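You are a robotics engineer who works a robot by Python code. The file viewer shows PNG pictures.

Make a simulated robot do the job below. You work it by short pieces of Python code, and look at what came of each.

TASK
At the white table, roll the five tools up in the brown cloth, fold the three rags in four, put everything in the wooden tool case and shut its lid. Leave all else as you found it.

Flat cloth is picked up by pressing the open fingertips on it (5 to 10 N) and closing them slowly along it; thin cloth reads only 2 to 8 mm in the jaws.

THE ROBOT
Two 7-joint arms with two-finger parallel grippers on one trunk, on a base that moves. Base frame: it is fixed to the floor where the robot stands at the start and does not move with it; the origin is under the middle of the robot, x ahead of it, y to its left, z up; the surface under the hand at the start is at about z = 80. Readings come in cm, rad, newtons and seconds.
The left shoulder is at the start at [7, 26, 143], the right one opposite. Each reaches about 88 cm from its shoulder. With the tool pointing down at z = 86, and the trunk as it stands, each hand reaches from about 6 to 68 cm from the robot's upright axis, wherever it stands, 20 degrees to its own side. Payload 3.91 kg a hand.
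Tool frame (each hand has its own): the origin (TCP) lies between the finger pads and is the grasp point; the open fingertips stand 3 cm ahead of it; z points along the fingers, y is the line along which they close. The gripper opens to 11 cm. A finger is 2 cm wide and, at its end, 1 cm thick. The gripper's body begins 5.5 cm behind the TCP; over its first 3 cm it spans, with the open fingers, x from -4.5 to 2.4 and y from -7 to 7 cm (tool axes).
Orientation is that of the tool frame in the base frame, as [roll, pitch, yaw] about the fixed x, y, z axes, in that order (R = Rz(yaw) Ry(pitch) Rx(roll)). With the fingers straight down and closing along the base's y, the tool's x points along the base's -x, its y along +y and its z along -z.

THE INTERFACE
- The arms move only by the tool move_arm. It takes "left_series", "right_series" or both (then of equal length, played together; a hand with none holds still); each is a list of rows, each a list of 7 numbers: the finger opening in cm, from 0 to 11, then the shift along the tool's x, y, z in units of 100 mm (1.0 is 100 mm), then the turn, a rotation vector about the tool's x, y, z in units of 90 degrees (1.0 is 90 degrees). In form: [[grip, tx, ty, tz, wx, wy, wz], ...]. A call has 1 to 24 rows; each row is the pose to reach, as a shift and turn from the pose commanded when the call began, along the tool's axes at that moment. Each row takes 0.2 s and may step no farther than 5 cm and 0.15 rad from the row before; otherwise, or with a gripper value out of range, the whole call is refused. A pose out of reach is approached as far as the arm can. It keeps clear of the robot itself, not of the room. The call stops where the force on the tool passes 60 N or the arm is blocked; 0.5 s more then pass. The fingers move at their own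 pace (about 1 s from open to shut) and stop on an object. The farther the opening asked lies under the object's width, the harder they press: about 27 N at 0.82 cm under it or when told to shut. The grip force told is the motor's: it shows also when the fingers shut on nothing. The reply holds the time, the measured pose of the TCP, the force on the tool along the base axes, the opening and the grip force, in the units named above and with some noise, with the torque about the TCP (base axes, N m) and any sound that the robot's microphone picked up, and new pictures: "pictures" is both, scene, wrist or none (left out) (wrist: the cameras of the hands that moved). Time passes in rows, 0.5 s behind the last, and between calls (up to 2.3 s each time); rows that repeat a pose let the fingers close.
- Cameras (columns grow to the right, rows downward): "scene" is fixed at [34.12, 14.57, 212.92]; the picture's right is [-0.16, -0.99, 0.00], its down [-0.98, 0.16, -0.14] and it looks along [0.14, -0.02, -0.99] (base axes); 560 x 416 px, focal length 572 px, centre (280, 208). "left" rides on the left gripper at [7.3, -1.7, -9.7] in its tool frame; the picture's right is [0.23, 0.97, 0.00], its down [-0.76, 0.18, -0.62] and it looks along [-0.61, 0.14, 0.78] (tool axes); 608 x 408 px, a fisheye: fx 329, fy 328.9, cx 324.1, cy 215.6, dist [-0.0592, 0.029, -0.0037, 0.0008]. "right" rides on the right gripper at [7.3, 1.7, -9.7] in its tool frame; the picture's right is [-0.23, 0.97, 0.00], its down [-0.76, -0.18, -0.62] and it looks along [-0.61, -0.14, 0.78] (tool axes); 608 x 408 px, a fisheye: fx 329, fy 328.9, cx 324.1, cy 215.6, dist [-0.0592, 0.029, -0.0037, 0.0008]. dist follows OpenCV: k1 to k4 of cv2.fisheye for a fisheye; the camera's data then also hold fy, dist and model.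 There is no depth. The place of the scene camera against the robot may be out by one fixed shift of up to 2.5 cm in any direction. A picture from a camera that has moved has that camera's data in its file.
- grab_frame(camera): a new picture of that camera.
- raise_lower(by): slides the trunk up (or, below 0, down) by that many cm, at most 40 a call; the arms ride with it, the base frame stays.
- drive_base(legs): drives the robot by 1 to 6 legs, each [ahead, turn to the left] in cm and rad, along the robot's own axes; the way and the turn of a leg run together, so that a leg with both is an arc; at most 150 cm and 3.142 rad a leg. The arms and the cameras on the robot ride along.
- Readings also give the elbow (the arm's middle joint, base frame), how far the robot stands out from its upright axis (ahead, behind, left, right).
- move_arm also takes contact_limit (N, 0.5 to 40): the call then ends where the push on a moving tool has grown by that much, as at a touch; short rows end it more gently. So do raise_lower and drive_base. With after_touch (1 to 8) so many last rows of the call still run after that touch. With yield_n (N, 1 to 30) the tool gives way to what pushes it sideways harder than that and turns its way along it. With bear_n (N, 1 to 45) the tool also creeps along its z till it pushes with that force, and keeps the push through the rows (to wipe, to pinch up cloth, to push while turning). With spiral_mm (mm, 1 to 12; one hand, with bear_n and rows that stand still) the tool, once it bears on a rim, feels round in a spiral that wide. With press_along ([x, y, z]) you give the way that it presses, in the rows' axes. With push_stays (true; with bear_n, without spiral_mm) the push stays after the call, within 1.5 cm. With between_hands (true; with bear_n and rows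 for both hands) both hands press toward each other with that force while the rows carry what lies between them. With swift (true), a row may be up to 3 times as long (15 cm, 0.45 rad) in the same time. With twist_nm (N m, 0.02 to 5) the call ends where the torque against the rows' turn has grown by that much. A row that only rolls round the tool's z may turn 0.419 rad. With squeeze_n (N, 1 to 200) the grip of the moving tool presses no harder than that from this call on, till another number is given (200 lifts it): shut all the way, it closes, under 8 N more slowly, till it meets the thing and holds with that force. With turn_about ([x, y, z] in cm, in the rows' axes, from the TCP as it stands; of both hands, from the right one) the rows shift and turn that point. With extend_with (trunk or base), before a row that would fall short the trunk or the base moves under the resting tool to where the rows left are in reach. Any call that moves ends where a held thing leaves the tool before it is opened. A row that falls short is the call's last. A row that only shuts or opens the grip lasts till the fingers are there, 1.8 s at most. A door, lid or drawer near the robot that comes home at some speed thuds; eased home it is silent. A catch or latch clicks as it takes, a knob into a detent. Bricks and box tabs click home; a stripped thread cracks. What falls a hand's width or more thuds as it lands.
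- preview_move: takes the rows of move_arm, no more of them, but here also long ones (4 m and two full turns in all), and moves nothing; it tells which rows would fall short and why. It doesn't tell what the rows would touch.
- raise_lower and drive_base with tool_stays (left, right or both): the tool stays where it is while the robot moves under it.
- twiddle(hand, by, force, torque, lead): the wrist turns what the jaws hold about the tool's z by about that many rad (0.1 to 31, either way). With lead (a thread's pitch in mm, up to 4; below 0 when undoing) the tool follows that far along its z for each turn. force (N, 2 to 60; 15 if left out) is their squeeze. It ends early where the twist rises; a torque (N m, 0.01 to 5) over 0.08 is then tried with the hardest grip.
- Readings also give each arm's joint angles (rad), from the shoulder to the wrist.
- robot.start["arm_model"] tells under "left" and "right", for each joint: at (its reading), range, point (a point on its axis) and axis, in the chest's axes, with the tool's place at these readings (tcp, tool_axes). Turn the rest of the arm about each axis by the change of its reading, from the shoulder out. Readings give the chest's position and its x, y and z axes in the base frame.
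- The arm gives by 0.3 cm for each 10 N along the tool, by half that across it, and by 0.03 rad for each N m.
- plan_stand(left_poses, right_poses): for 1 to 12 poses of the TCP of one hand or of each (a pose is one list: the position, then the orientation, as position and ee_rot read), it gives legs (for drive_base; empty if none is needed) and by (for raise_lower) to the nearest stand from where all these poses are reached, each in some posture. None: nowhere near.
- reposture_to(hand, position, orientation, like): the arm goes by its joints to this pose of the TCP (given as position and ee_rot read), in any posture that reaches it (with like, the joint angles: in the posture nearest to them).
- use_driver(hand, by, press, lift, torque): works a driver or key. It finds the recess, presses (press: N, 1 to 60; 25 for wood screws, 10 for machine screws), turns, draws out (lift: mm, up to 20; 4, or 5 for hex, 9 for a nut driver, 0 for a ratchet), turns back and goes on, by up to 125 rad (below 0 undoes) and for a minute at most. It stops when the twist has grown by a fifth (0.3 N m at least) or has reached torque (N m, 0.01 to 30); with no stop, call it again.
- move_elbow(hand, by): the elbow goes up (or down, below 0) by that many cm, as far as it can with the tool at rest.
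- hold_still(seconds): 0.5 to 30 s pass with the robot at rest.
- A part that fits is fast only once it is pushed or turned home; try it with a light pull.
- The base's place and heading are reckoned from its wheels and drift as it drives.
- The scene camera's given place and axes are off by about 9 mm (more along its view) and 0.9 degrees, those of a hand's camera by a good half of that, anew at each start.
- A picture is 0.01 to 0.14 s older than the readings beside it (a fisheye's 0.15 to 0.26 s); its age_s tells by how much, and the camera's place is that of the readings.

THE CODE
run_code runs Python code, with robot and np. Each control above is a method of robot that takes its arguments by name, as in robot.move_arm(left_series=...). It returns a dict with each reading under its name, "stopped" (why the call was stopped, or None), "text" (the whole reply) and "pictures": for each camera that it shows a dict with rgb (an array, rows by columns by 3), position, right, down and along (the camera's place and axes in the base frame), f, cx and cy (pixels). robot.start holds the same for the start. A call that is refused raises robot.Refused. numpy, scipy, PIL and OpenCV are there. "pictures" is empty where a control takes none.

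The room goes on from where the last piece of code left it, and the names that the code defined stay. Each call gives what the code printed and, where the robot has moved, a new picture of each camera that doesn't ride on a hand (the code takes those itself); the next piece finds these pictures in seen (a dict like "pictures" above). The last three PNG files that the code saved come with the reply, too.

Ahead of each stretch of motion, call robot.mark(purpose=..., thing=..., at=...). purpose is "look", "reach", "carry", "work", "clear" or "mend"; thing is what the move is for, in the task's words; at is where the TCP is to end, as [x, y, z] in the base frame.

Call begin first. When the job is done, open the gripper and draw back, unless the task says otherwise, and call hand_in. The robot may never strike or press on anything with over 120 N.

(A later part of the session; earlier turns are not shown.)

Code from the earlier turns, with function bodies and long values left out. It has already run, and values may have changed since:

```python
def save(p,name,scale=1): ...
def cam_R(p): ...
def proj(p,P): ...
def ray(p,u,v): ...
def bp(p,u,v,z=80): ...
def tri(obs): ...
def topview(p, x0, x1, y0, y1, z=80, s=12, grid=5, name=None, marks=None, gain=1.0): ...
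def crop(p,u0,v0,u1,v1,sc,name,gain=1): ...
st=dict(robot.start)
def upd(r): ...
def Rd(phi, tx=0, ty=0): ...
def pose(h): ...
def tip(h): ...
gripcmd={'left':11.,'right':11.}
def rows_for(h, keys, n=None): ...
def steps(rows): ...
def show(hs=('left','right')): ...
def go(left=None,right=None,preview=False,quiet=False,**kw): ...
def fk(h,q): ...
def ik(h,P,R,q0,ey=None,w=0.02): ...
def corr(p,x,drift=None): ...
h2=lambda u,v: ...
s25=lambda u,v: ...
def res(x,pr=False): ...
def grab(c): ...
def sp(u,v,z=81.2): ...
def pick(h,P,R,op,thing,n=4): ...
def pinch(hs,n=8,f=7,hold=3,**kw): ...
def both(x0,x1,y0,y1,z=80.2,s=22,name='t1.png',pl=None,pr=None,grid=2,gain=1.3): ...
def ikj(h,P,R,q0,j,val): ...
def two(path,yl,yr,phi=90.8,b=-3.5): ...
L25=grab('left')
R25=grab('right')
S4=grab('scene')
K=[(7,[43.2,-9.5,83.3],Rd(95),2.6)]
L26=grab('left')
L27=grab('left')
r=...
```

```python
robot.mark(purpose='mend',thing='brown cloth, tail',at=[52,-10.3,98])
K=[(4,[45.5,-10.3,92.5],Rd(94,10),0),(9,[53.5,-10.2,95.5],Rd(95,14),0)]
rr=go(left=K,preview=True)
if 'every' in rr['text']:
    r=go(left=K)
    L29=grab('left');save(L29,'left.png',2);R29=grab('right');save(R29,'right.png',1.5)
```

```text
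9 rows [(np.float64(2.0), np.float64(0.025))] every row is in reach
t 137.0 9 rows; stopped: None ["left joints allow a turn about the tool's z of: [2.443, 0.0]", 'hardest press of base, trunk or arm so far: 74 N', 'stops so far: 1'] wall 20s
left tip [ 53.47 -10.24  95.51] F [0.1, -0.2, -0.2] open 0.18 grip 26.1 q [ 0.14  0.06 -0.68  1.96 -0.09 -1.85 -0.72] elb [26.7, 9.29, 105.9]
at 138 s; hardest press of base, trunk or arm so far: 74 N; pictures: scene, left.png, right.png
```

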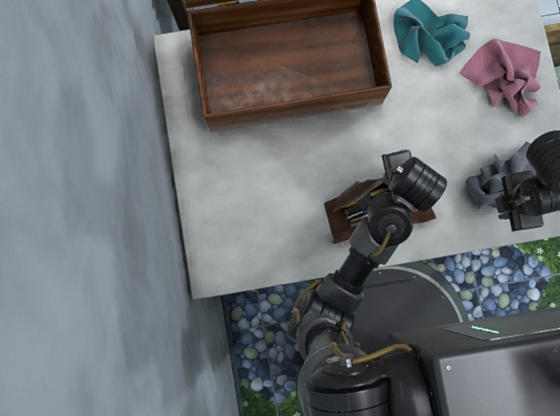

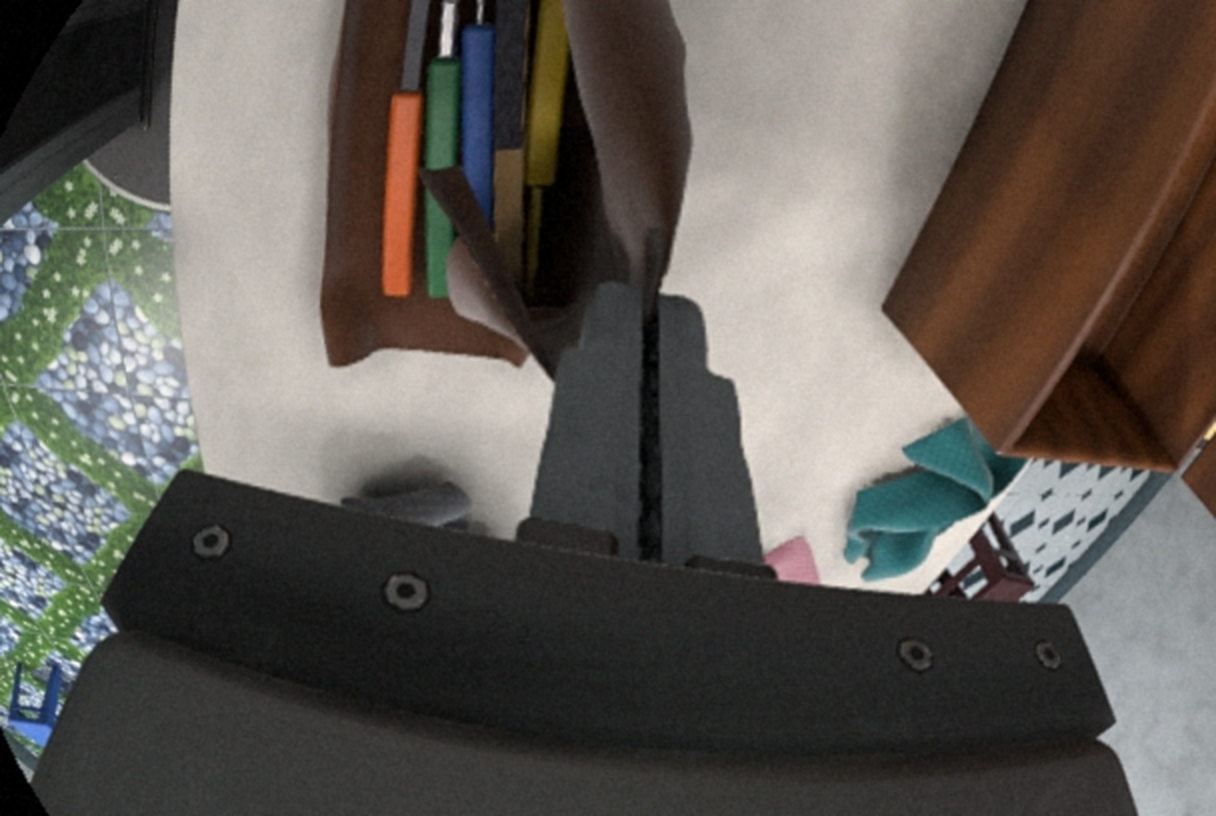

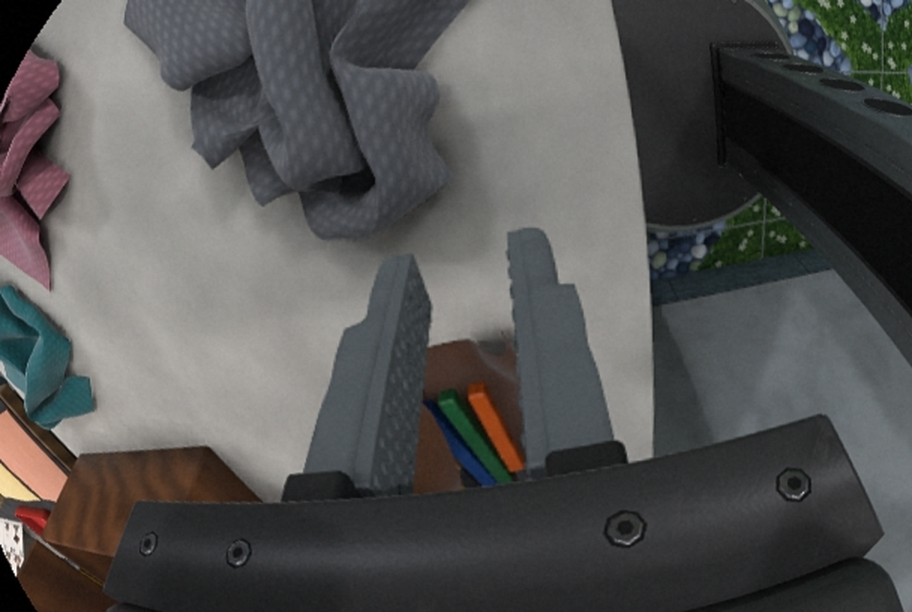

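```python
robot.mark(purpose='mend',thing='brown cloth, laid open',at=[68.5,-9.2,84])
K=[(3,[60,-9.8,93.5],Rd(95,16),0),(6,[66,-9.4,88],Rd(95,20),0),(9,[69,-9.2,83.5],Rd(95,22),0),(11,[69.6,-9.1,81.2],Rd(95,22),0)]
rr=go(left=K,preview=True)
if 'every' in rr['text']:
    r=go(left=K)
    L30=grab('left');save(L30,'left.png',2);S5=grab('scene');crop(S5,300,100,460,260,6,'c1.png',1.4)
```

```text
11 rows [(np.float64(2.93), np.float64(0.027))] every row is in reach
t 140.2 11 rows; stopped: None ["left joints allow a turn about the tool's z of: [4.363, -0.873]", 'hardest press of base, trunk or arm so far: 74 N', 'stops so far: 1'] wall 25s
left tip [69.64 -9.11 81.27] F [-0.1, -0.5, 0.2] open 0.18 grip 26.7 q [ 0.41  0.01 -0.69  1.1  -0.05 -1.11 -0.75] elb [36.2, 7.5, 109.3]
at 140 s; hardest press of base, trunk or arm so far: 74 N; pictures: scene, left.png, c1.png
```

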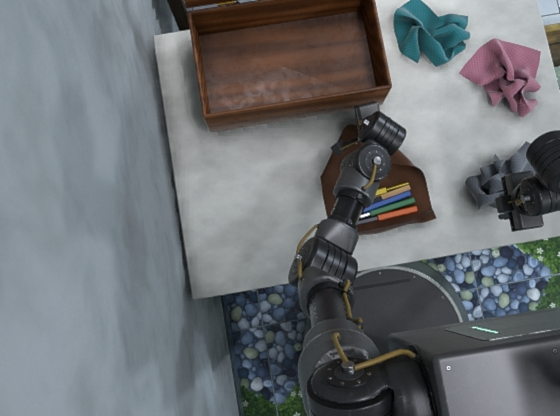

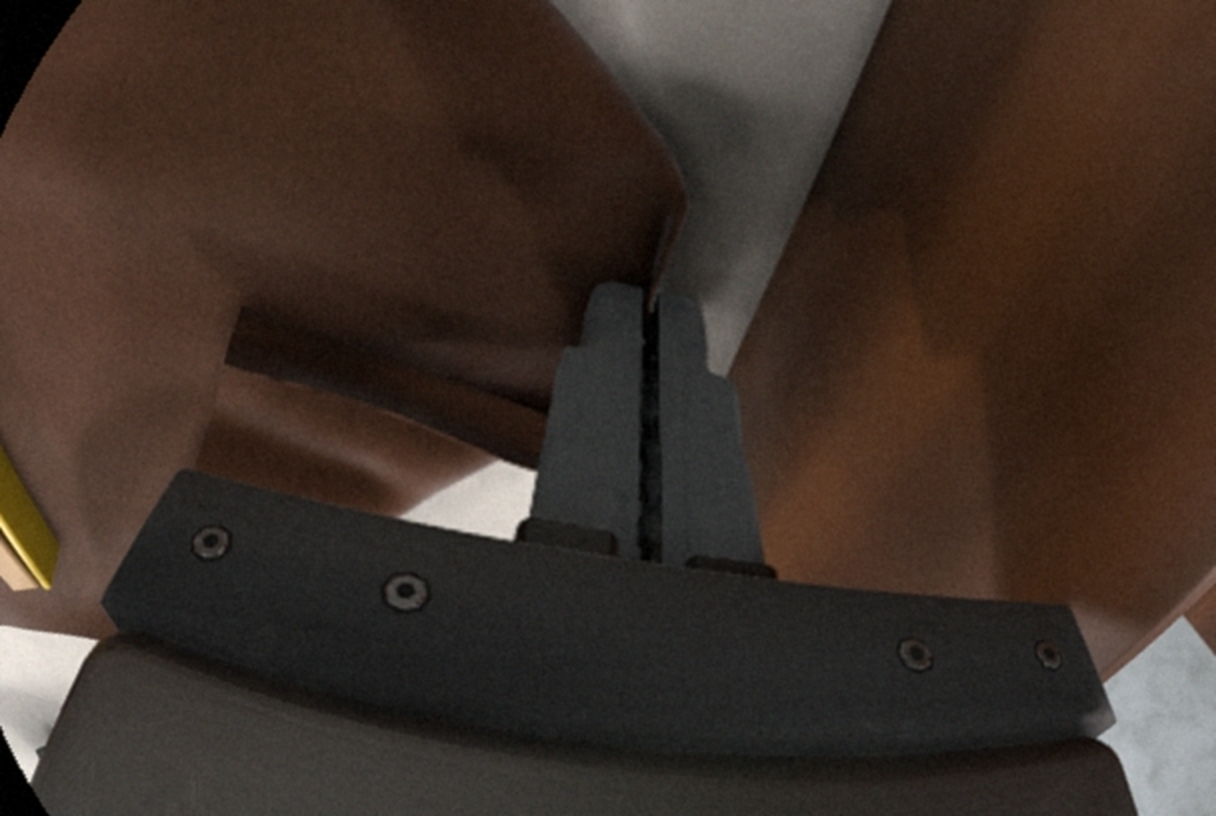

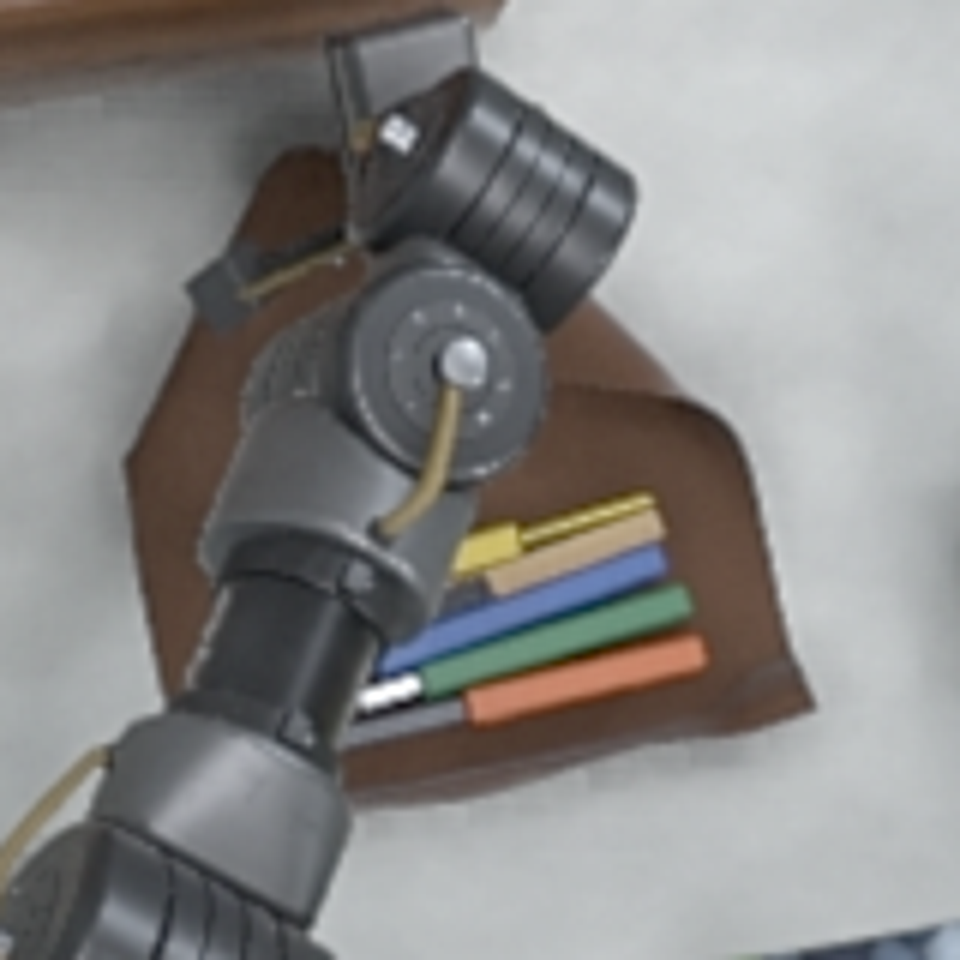

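```python
robot.mark(purpose='mend',thing='brown cloth, far corners',at=[61,-10,91])
K=dict(left=[(2,[69.6,-9.1,81.2],None,1.6),(5,[67.5,-8.5,85],Rd(95,18),2.0),(12,[61,0,88],Rd(95,0),2.5)],right=[(12,[60,-22,88],Rd(275,0,-3),2.5)])
rr=go(**K,preview=True)
if 'every' in rr['text']:
    r=go(**K)
    L31=grab('left');R31=grab('right');save(L31,'left.png',1.5);save(R31,'right.png',1.5);both(38,76,-28,8,pl=L31,pr=R31,z=80.5,gain=1.7)
```

```text
12 rows [(np.float64(1.92), np.float64(0.055)), (np.float64(2.12), np.float64(0.011))] every row is in reach
t 143.3 12 rows; stopped: None ["left joints allow a turn about the tool's z of: [1.745, -0.873]", "right joints allow a turn about the tool's z of: [2.094, -4.538]", 'hardest press of base, trunk or arm so far: 74 N', 'stops so far: 1'] wall 10s
left tip [61.    0.   87.92] F [-0.2, -0.2, 0.0] open 2.43 grip 0.1 q [ 0.24 -0.09 -0.07  1.51 -0.37 -1.76 -1.04] elb [30.8, 5.4, 107.2]
right tip [ 59.92 -22.01  88.06] F [-0.2, 0.5, -0.1] open 2.51 grip 0.1 q [ 1.25 -0.01 -2.04  1.25 -1.08 -0.18  1.22] elb [54.6, -39.8, 129.9]
at 143 s; hardest press of base, trunk or arm so far: 74 N; pictures: scene, left.png, right.png, t1.png
```

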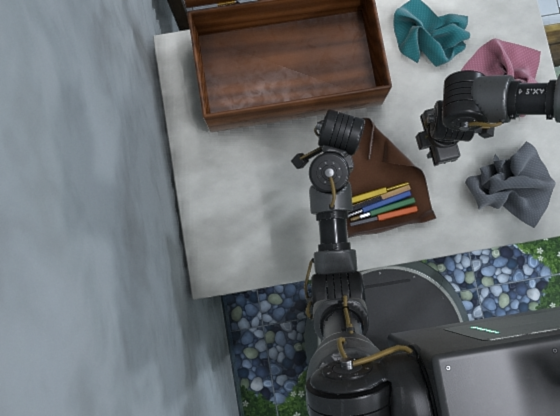

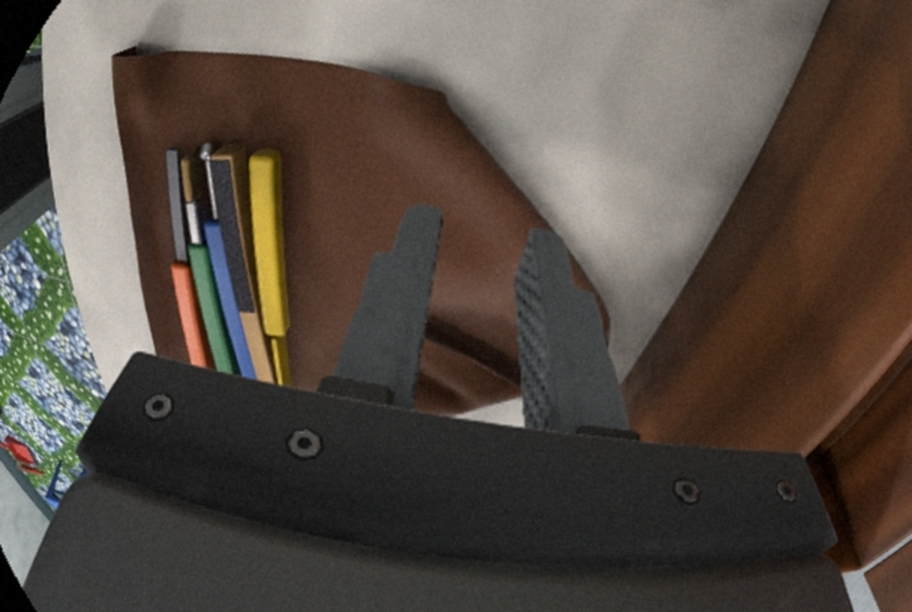

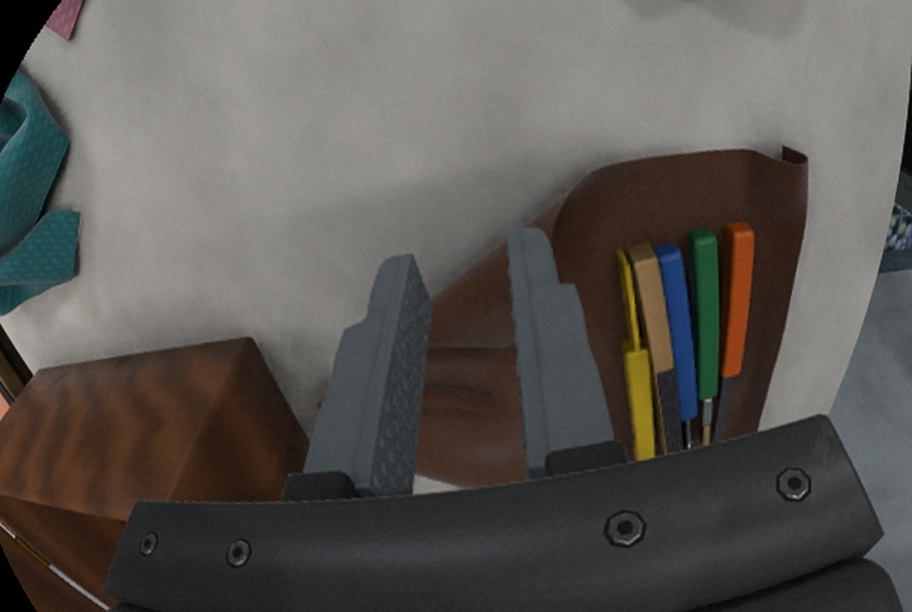

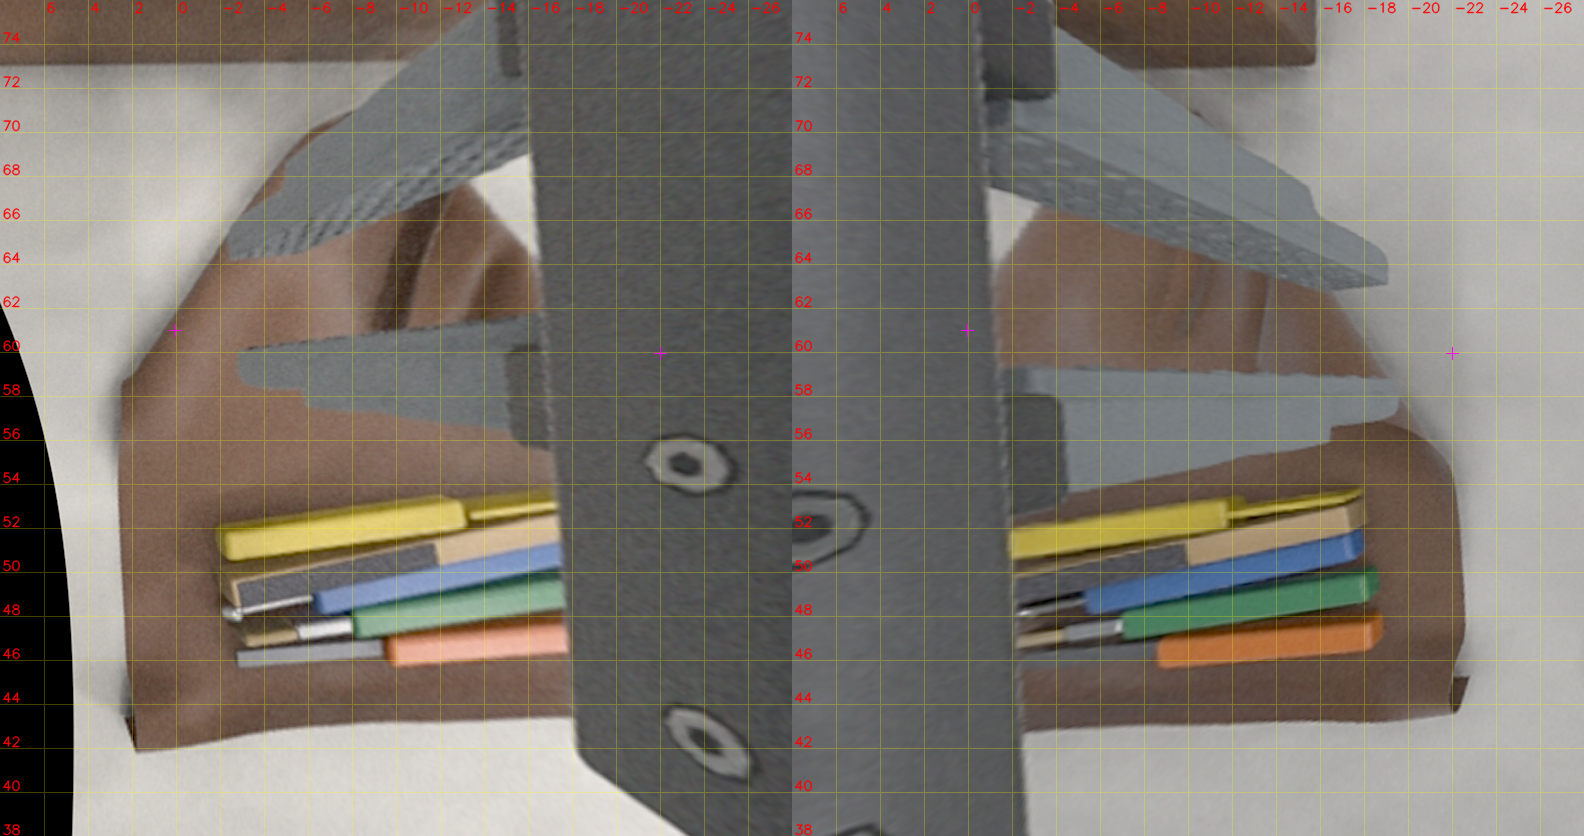

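```python
robot.mark(purpose='reach',thing='brown cloth, near corners',at=[43.2,-10,86])
K=dict(left=[(5,[50,0.2,87],None,2.3),(10,[42.7,0.3,83],Rd(93),2.3)],right=[(5,[50,-21,87],None,2.3),(10,[43.9,-20.4,83],Rd(273,0,-2),2.3)])
rr=go(**K,preview=True)
if 'every' in rr['text']:
    r=go(**K)
    L32=grab('left');R32=grab('right');save(L32,'left.png',1.5);save(R32,'right.png',1.5);both(36,58,-28,8,pl=L32,pr=R32,z=80.5,gain=1.7)
```

```text
10 rows [(np.float64(2.52), np.float64(0.008)), (np.float64(2.31), np.float64(0.009))] every row is in reach
t 145.9 10 rows; stopped: None ["left joints allow a turn about the tool's z of: [2.269, -4.887]", "right joints allow a turn about the tool's z of: [1.571, -4.712]", 'hardest press of base, trunk or arm so far: 74 N', 'stops so far: 1'] wall 2s
left tip [42.7   0.26 83.  ] F [0.1, -0.2, -0.2] open 2.43 grip 0.1 q [-0.23  0.01 -0.2   1.88 -0.36 -1.66 -0.96] elb [13.3, 8.9, 105.5]
right tip [ 43.96 -20.47  83.  ] F [0.3, 0.0, -0.2] open 2.51 grip 0.0 q [ 1.06 -0.03 -2.1   1.57 -1.1  -0.51  1.57] elb [51.3, -39.2, 123.2]
at 146 s; hardest press of base, trunk or arm so far: 74 N; pictures: scene, left.png, right.png, t1.png
```

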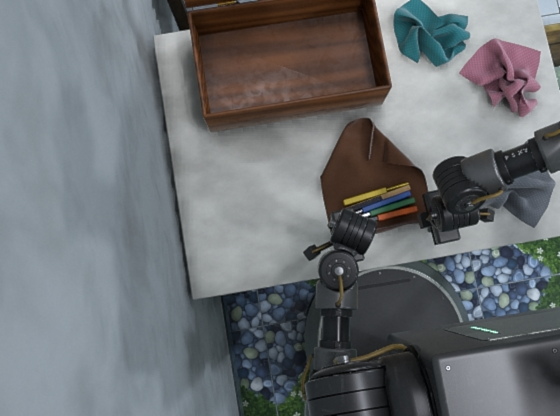

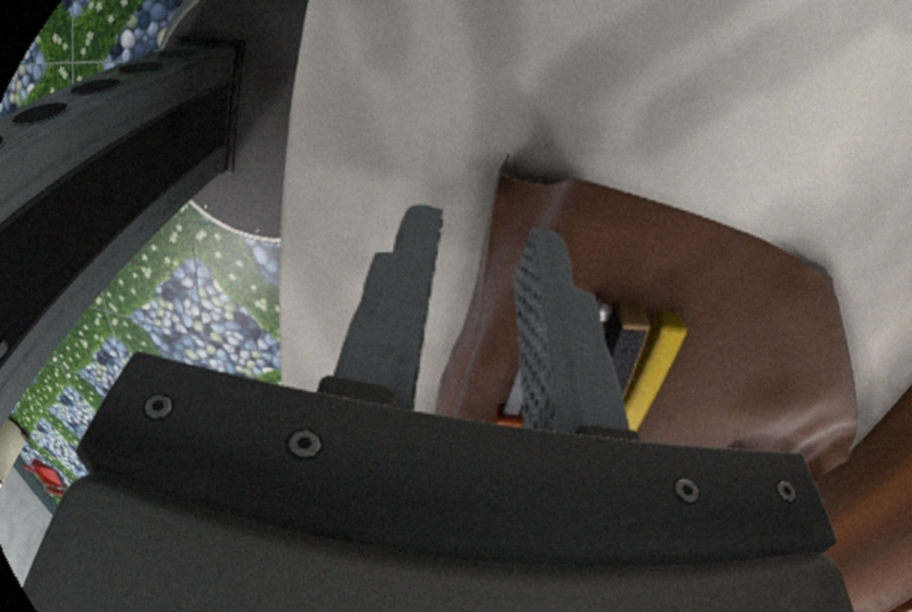

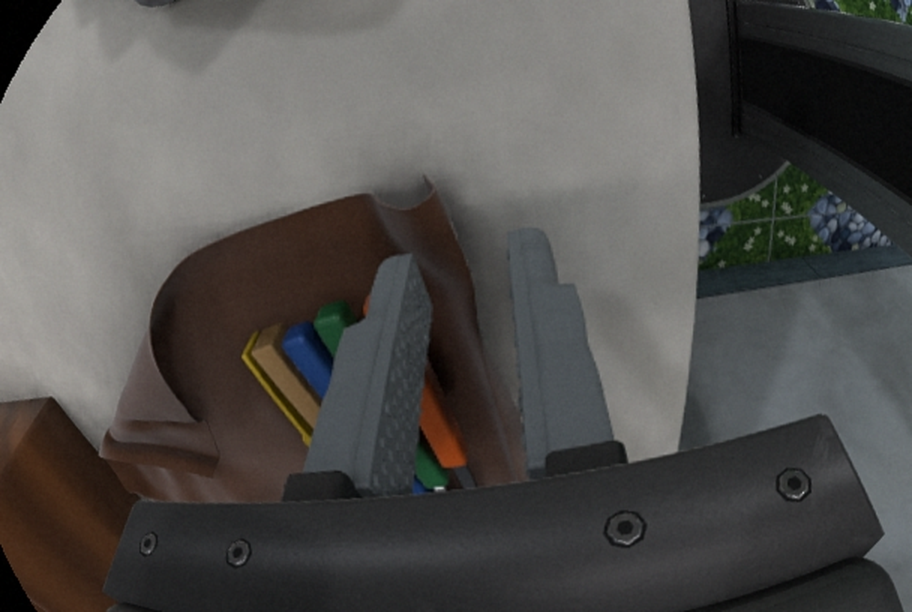

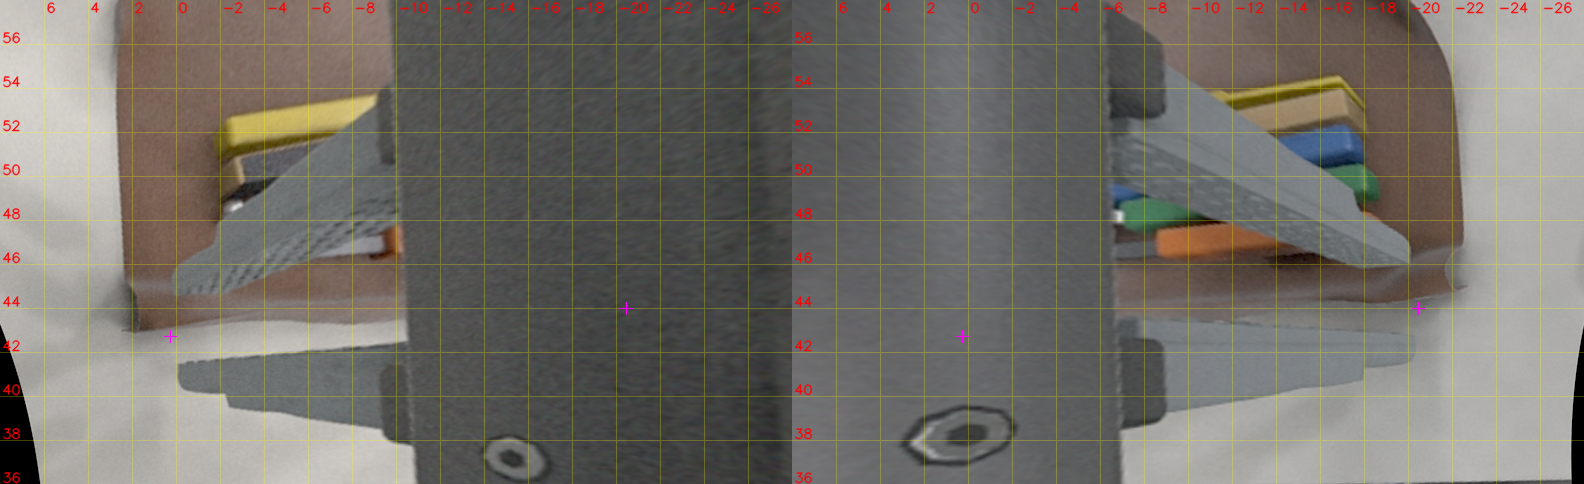

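```python
r=go(left=[(2,[44.05,0.3,82.6],Rd(93),3.0),(5,[44.05,0.3,80.4],None,3.0),(9,[44.2,0.3,80.35],None,0.5),(10,None,None,0),(11,None,None,0)],
     right=[(2,[45.5,-20.5,82.6],Rd(273,0,-2),3.0),(5,[45.5,-20.5,80.4],None,3.0),(9,[45.6,-20.5,80.35],None,0.5),(10,None,None,0),(11,None,None,0)])
L33=grab('left');R33=grab('right');save(L33,'left.png',1.5);save(R33,'right.png',1.5)
```

```text
t 158.9 11 rows; stopped: None ["left joints allow a turn about the tool's z of: [2.967, -5.236]", "right joints allow a turn about the tool's z of: [2.094, -4.712]", 'hardest press of base, trunk or arm so far: 74 N', 'stops so far: 1'] wall 49s
left tip [44.24  0.29 80.41] F [0.4, -0.3, 1.3] open 0.21 grip 27.2 q [-0.18  0.04 -0.23  1.77 -0.36 -1.57 -0.94] elb [15.1, 9.8, 105.3]
right tip [ 45.62 -20.5   80.3 ] F [-0.6, 0.1, 0.0] open 0.72 grip 8.2 q [ 1.04 -0.04 -2.14  1.44 -1.01 -0.46  1.45] elb [50.8, -39.0, 122.4]
at 159 s; hardest press of base, trunk or arm so far: 74 N; pictures: scene, left.png, right.png
```

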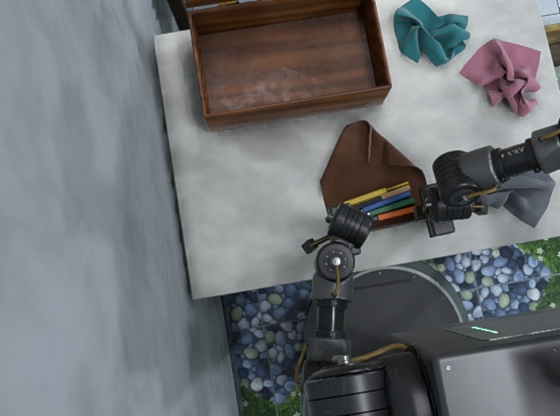

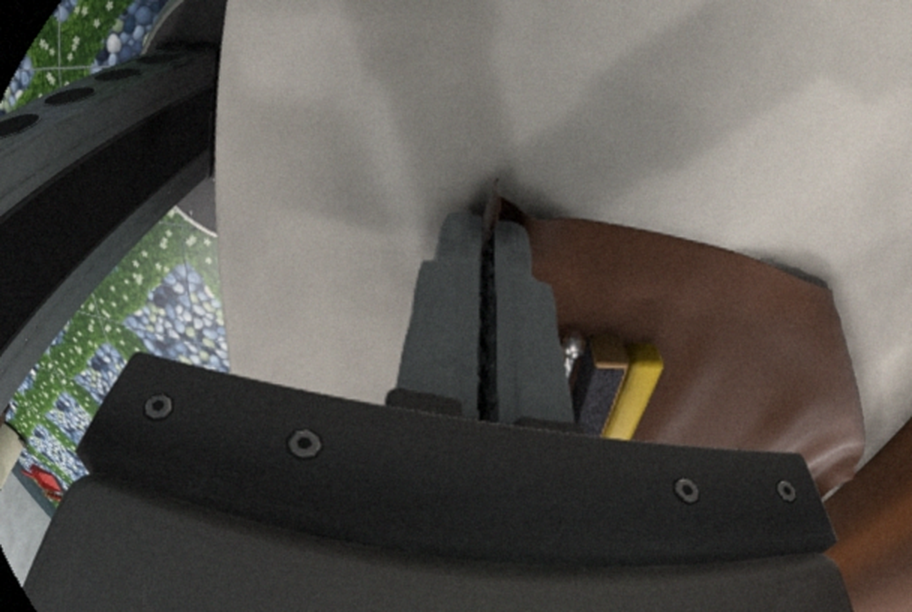

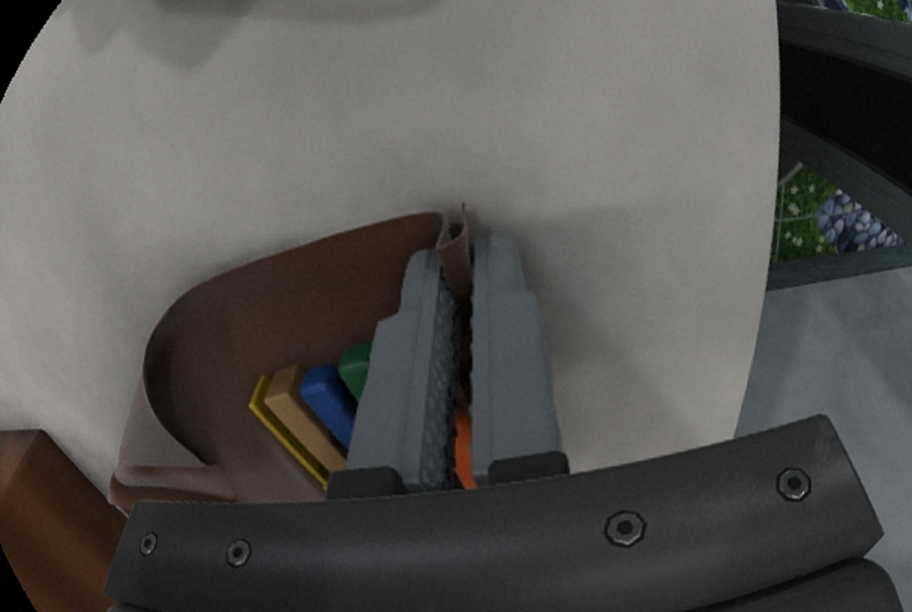

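```python
def two2(path,L0,R0,phi=93,b=-2):
    return dict(left=[(t,[L0[0]+x,L0[1]+x*np.tan(np.radians(phi-90)),z],Rd(phi,a),g) for t,x,z,a,g in path],right=[(t,[R0[0]+x,R0[1]+x*np.tan(np.radians(phi-90)),z],Rd(phi+180,a,b),g) for t,x,z,a,g in path])
A0=([44.3,0.3],[45.5,-20.5])
K=two2([(3,0.6,82,0,0),(7,2.6,84,0,0),(11,4.8,85.7,0,0),(14,6.4,86.6,0,0)],*A0)
rr=go(**K,preview=True)
if 'every' in rr['text']:
    robot.mark(purpose='work',thing='brown cloth, rolling the tools',at=[51.3,-10,89.6])
    r=go(**K)
    L34=grab('left');R34=grab('right');save(L34,'left.png',1.5);save(R34,'right.png',1.5);both(40,72,-28,8,pl=L34,pr=R34,z=81,gain=1.7)
```

```text
14 rows [(np.float64(0.75), np.float64(0.002)), (np.float64(0.76), np.float64(0.003))] every row is in reach
t 162.2 14 rows; stopped: None ["left joints allow a turn about the tool's z of: [1.222, -0.698]", "right joints allow a turn about the tool's z of: [1.745, -4.712]", 'hardest press of base, trunk or arm so far: 74 N', 'stops so far: 1'] wall 31s
left tip [50.68  0.67 86.6 ] F [-0.3, 0.0, -0.7] open 0.21 grip 27.0 q [-0.04 -0.08 -0.09  1.8  -0.37 -1.8  -1.07] elb [20.7, 5.8, 105.2]
right tip [ 51.81 -20.19  86.62] F [0.0, 0.3, -0.7] open 0.72 grip 7.7 q [ 1.18 -0.01 -2.04  1.47 -1.12 -0.35  1.45] elb [53.6, -39.7, 127.3]
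at 162 s; hardest press of base, trunk or arm so far: 74 N; pictures: scene, left.png, right.png, t1.png
```

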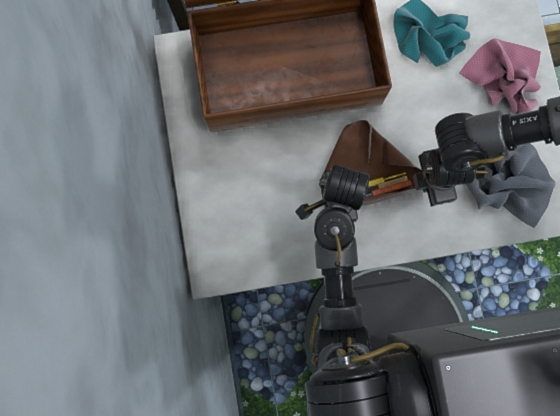

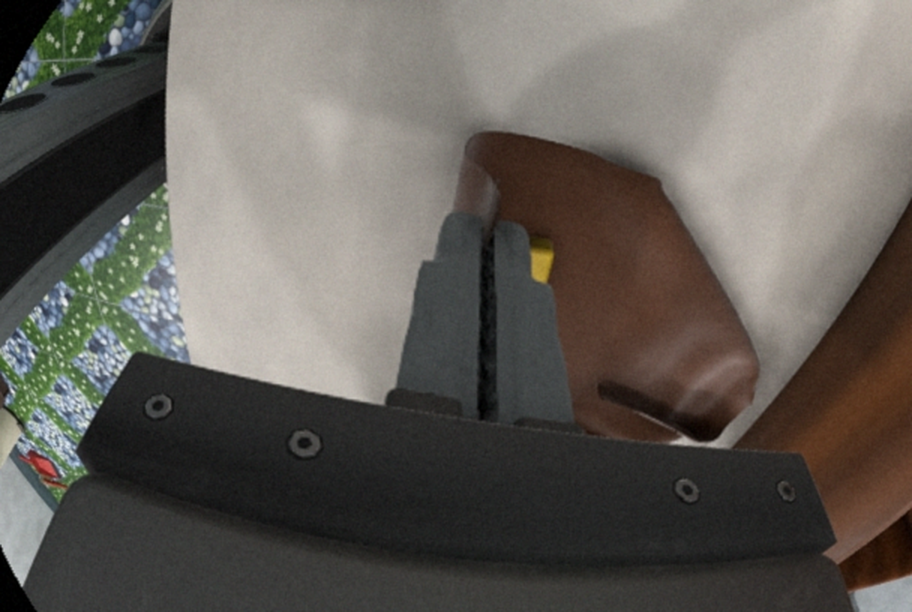

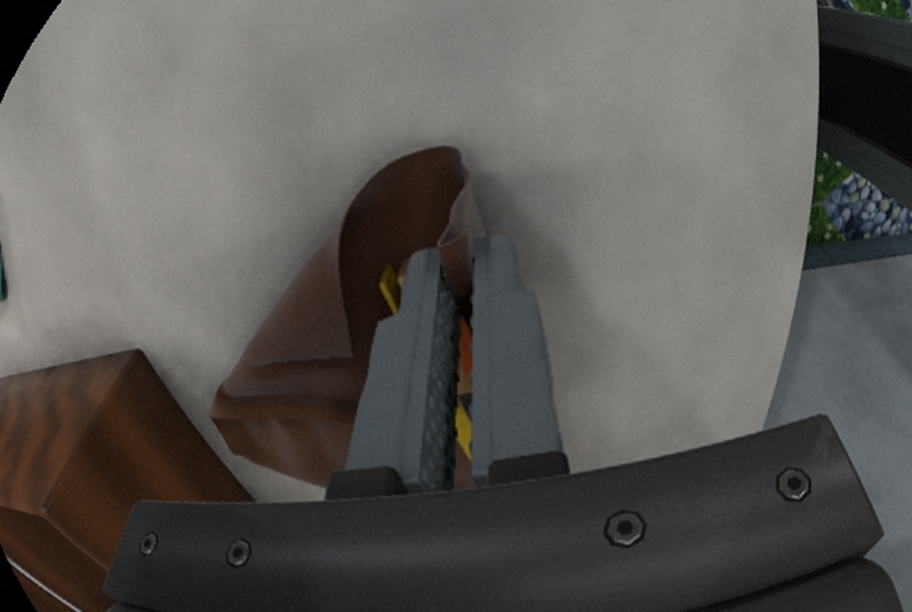

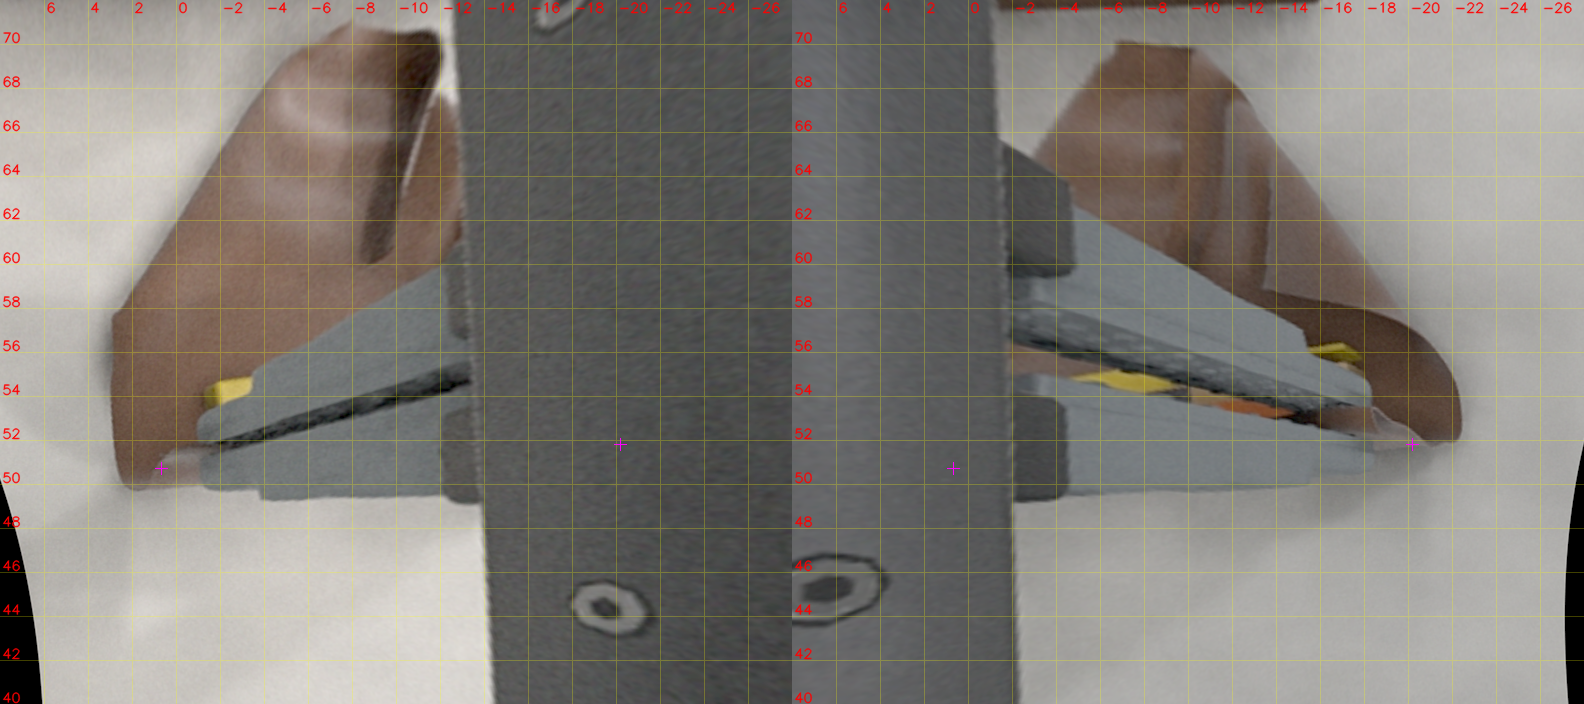

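```python
def scene_avg(n=4):
    ps=[grab('scene') for _ in range(n)];p=dict(ps[-1]);p['rgb']=np.mean([q['rgb'] for q in ps],0).astype(np.uint8);return p
S6=scene_avg();topview(S6,42,74,-28,8,z=82,s=30,grid=2,name='t1.png',gain=1.6,marks=[tip('left'),tip('right')])
```

```text
at 162 s; hardest press of base, trunk or arm so far: 74 N; pictures: t1.png
```

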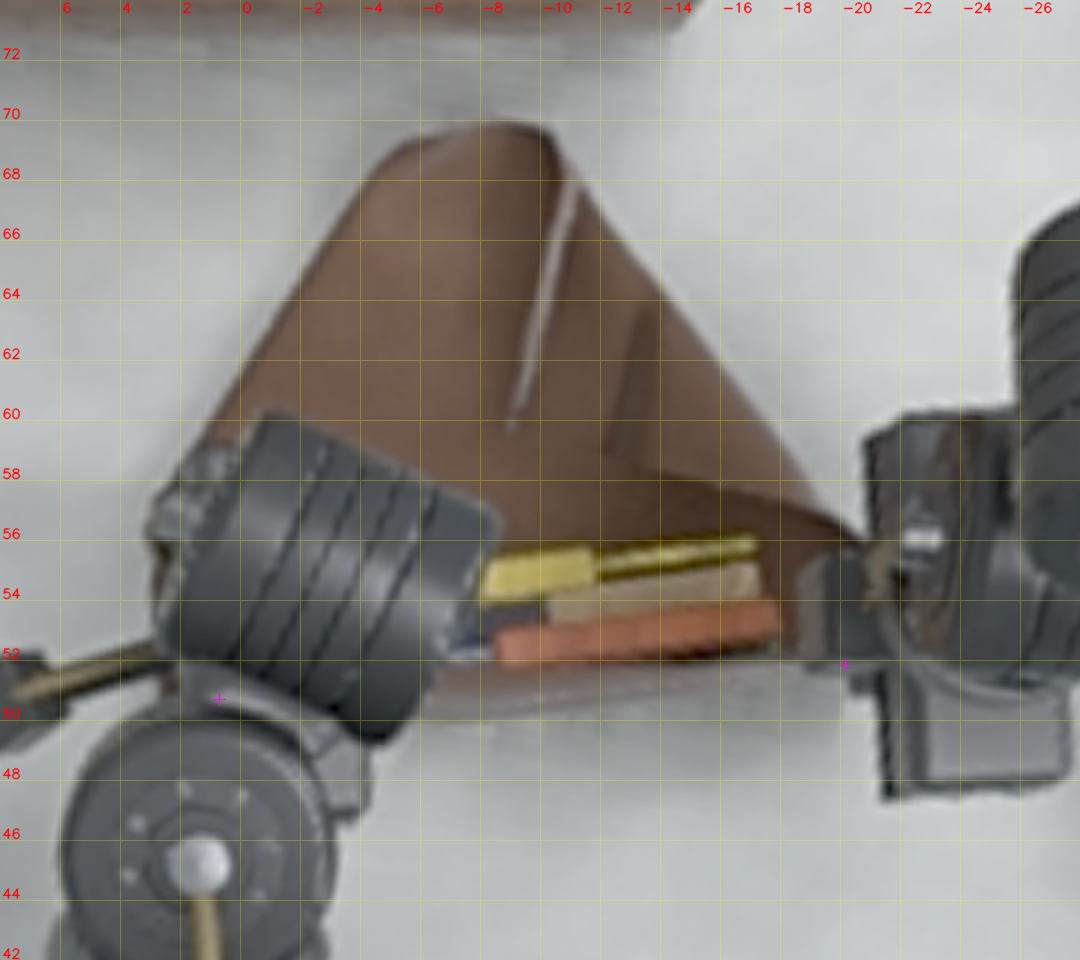

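```python
for m in(1,.75,.5,.3):
    K=two2([(3,8.2,86.3,-8*m,0),(6,9.9,85,-16*m,0),(9,10.8,83.2,-24*m,0),(11,10.9,82.0,-28*m,0),(14,11.8,81.8,-28*m,1.8),(17,13.6,82,-20*m,2.2)],*A0)
    print(m,end=' ');rr=go(**K,preview=True)
    if 'every' in rr['text']:break
K=two2([(3,8.2,86.3,-8*m,0),(6,9.9,85,-16*m,0),(9,10.8,83.2,-24*m,0),(11,10.9,82.0,-28*m,0)],*A0)
if 'every' in rr['text']:
    robot.mark(purpose='work',thing='brown cloth, over the tools',at=[56.5,-10,85])
    r=go(**K)
    L35=grab('left');R35=grab('right');save(L35,'left.png',1.5);save(R35,'right.png',1.5)
    S6=scene_avg();topview(S6,42,74,-28,8,z=82,s=24,grid=2,name='t1.png',gain=1.6,marks=[tip('left'),tip('right')])
```

```text
1 17 rows [(np.float64(0.9), np.float64(0.063)), (np.float64(0.89), np.float64(0.063))] right hand would fall short: row 10, 11, 12, 13, 14, 15, 16, 17 (row 10: the arm can't take that pose from this posture; short by 1.0 cm and 0.052 rad; another posture of the arm reaches the last pose; with extend_with the robot looks for a place from which the rows are in reach)
0.75 17 rows [(np.float64(0.86), np.float64(0.047)), (np.float64(0.86), np.float64(0.047))] every row is in reach
t 165.0 11 rows; stopped: None ["left joints allow a turn about the tool's z of: [2.793, -0.698]", "right joints allow a turn about the tool's z of: [0.0, -4.189]", 'hardest press of base, trunk or arm so far: 74 N', 'stops so far: 1'] wall 27s
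left tip [55.23  0.9  81.98] F [-0.5, 0.1, -0.1] open 0.21 grip 26.8 q [ 0.29 -0.11 -0.    1.19 -0.32 -1.86 -1.15] elb [32.8, 4.9, 107.9]
right tip [ 56.41 -19.93  82.03] F [-0.1, 0.4, 0.1] open 0.74 grip 7.9 q [ 1.04 -0.35 -2.39  0.38 -1.09  0.6   0.9 ] elb [48.0, -28.0, 123.5]
at 165 s; hardest press of base, trunk or arm so far: 74 N; pictures: scene, left.png, right.png, t1.png
```

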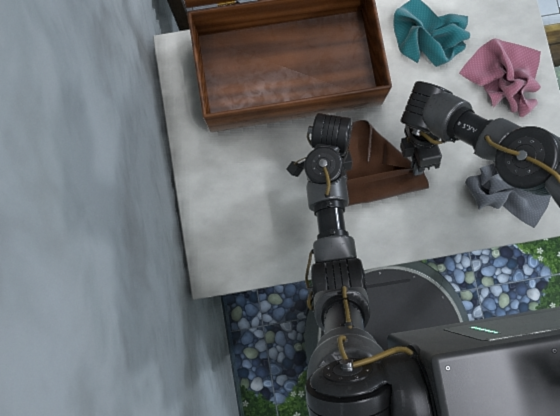

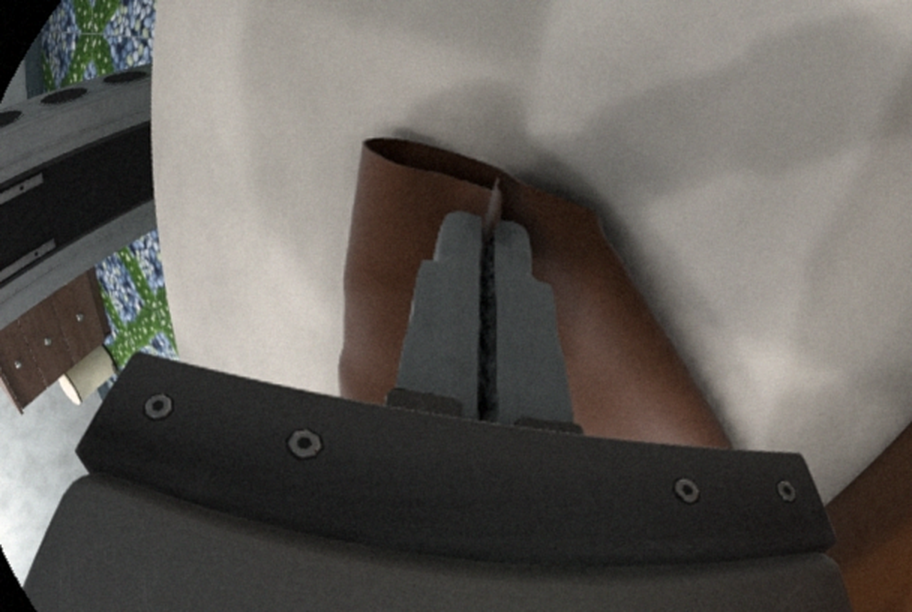

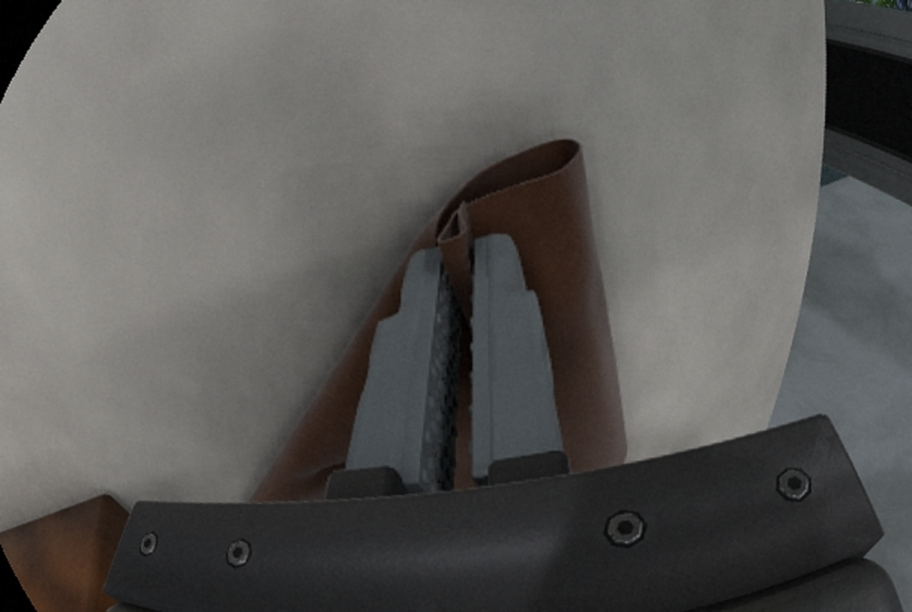

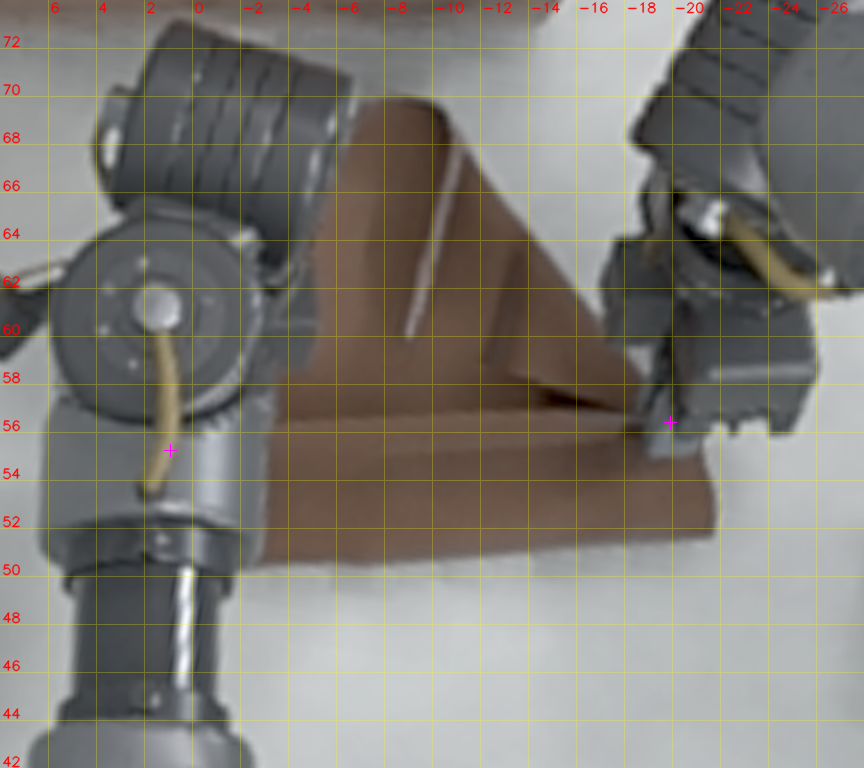

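```python
K=two2([(1,11.1,81.9,-21,1.5),(3,11.7,81.8,-21,2.0),(6,12.3,84.5,-12,2.0)],*A0)
robot.mark(purpose='clear',thing='brown cloth',at=[57.5,-10,87.5])
r=go(**K,quiet=True)
K=dict(left=[(12,[60,11,88],Rd(93),2.5)],right=[(5,[58,-16,87],Rd(245),2),(13,[60.8,-9.8,85],Rd(190),2.0)])
rr=go(**K,preview=True)
```

```text
t 166.0 6 rows; stopped: None ['right hand out of reach, approached as far as the arm can: row 3 (row 3: joint 3 at its end (1 is at the shoulder); short by 0.3 cm and 0.0 rad)', "left joints allow a turn about the tool's z of: [2.793, -0.698]", "right joints allow a turn about the tool's z of: [0.175, -4.014]", 'hardest press of base, trunk or arm so far: 74 N', 'stops so far: 1'] wall 19s
13 rows [(np.float64(1.28), np.float64(0.039)), (np.float64(1.65), np.float64(0.144))] every row is in reach
at 166 s; hardest press of base, trunk or arm so far: 74 N; pictures: scene
```

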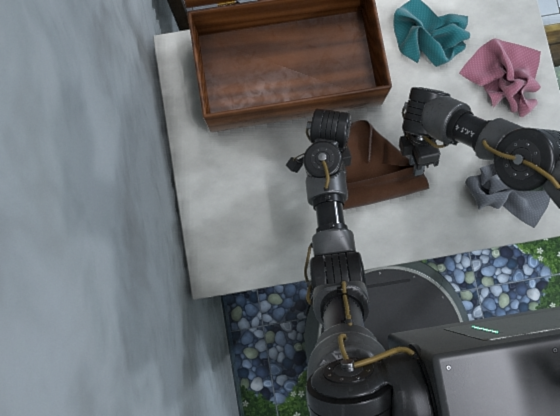

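```python
robot.mark(purpose='mend',thing='brown cloth, far right corner',at=[60.8,-9.8,88])
r=go(**K)
L36=grab('left');R36=grab('right');save(L36,'left.png',1.5);save(R36,'right.png',1.5);both(46,74,-26,6,pl=L36,pr=R36,z=81.5,gain=1.7,s=24)
```

```text
t 169.2 13 rows; stopped: None ["left joints allow a turn about the tool's z of: [2.269, -1.047]", "right joints allow a turn about the tool's z of: [1.396, -1.571]", 'hardest press of base, trunk or arm so far: 74 N', 'stops so far: 1'] wall 17s
left tip [60.02 10.92 88.01] F [-0.2, -0.6, -0.5] open 2.61 grip 0.1 q [ 0.21 -0.05  0.2   1.58 -0.4  -1.79 -1.32] elb [29.7, 7.9, 106.7]
right tip [60.8  -9.84 85.1 ] F [-0.1, 0.2, 0.1] open 2.03 grip 0.0 q [ 1.03 -0.36 -1.75  0.52 -1.13 -0.25  2.26] elb [48.3, -26.9, 124.9]
at 169 s; hardest press of base, trunk or arm so far: 74 N; pictures: scene, left.png, right.png, t1.png
```

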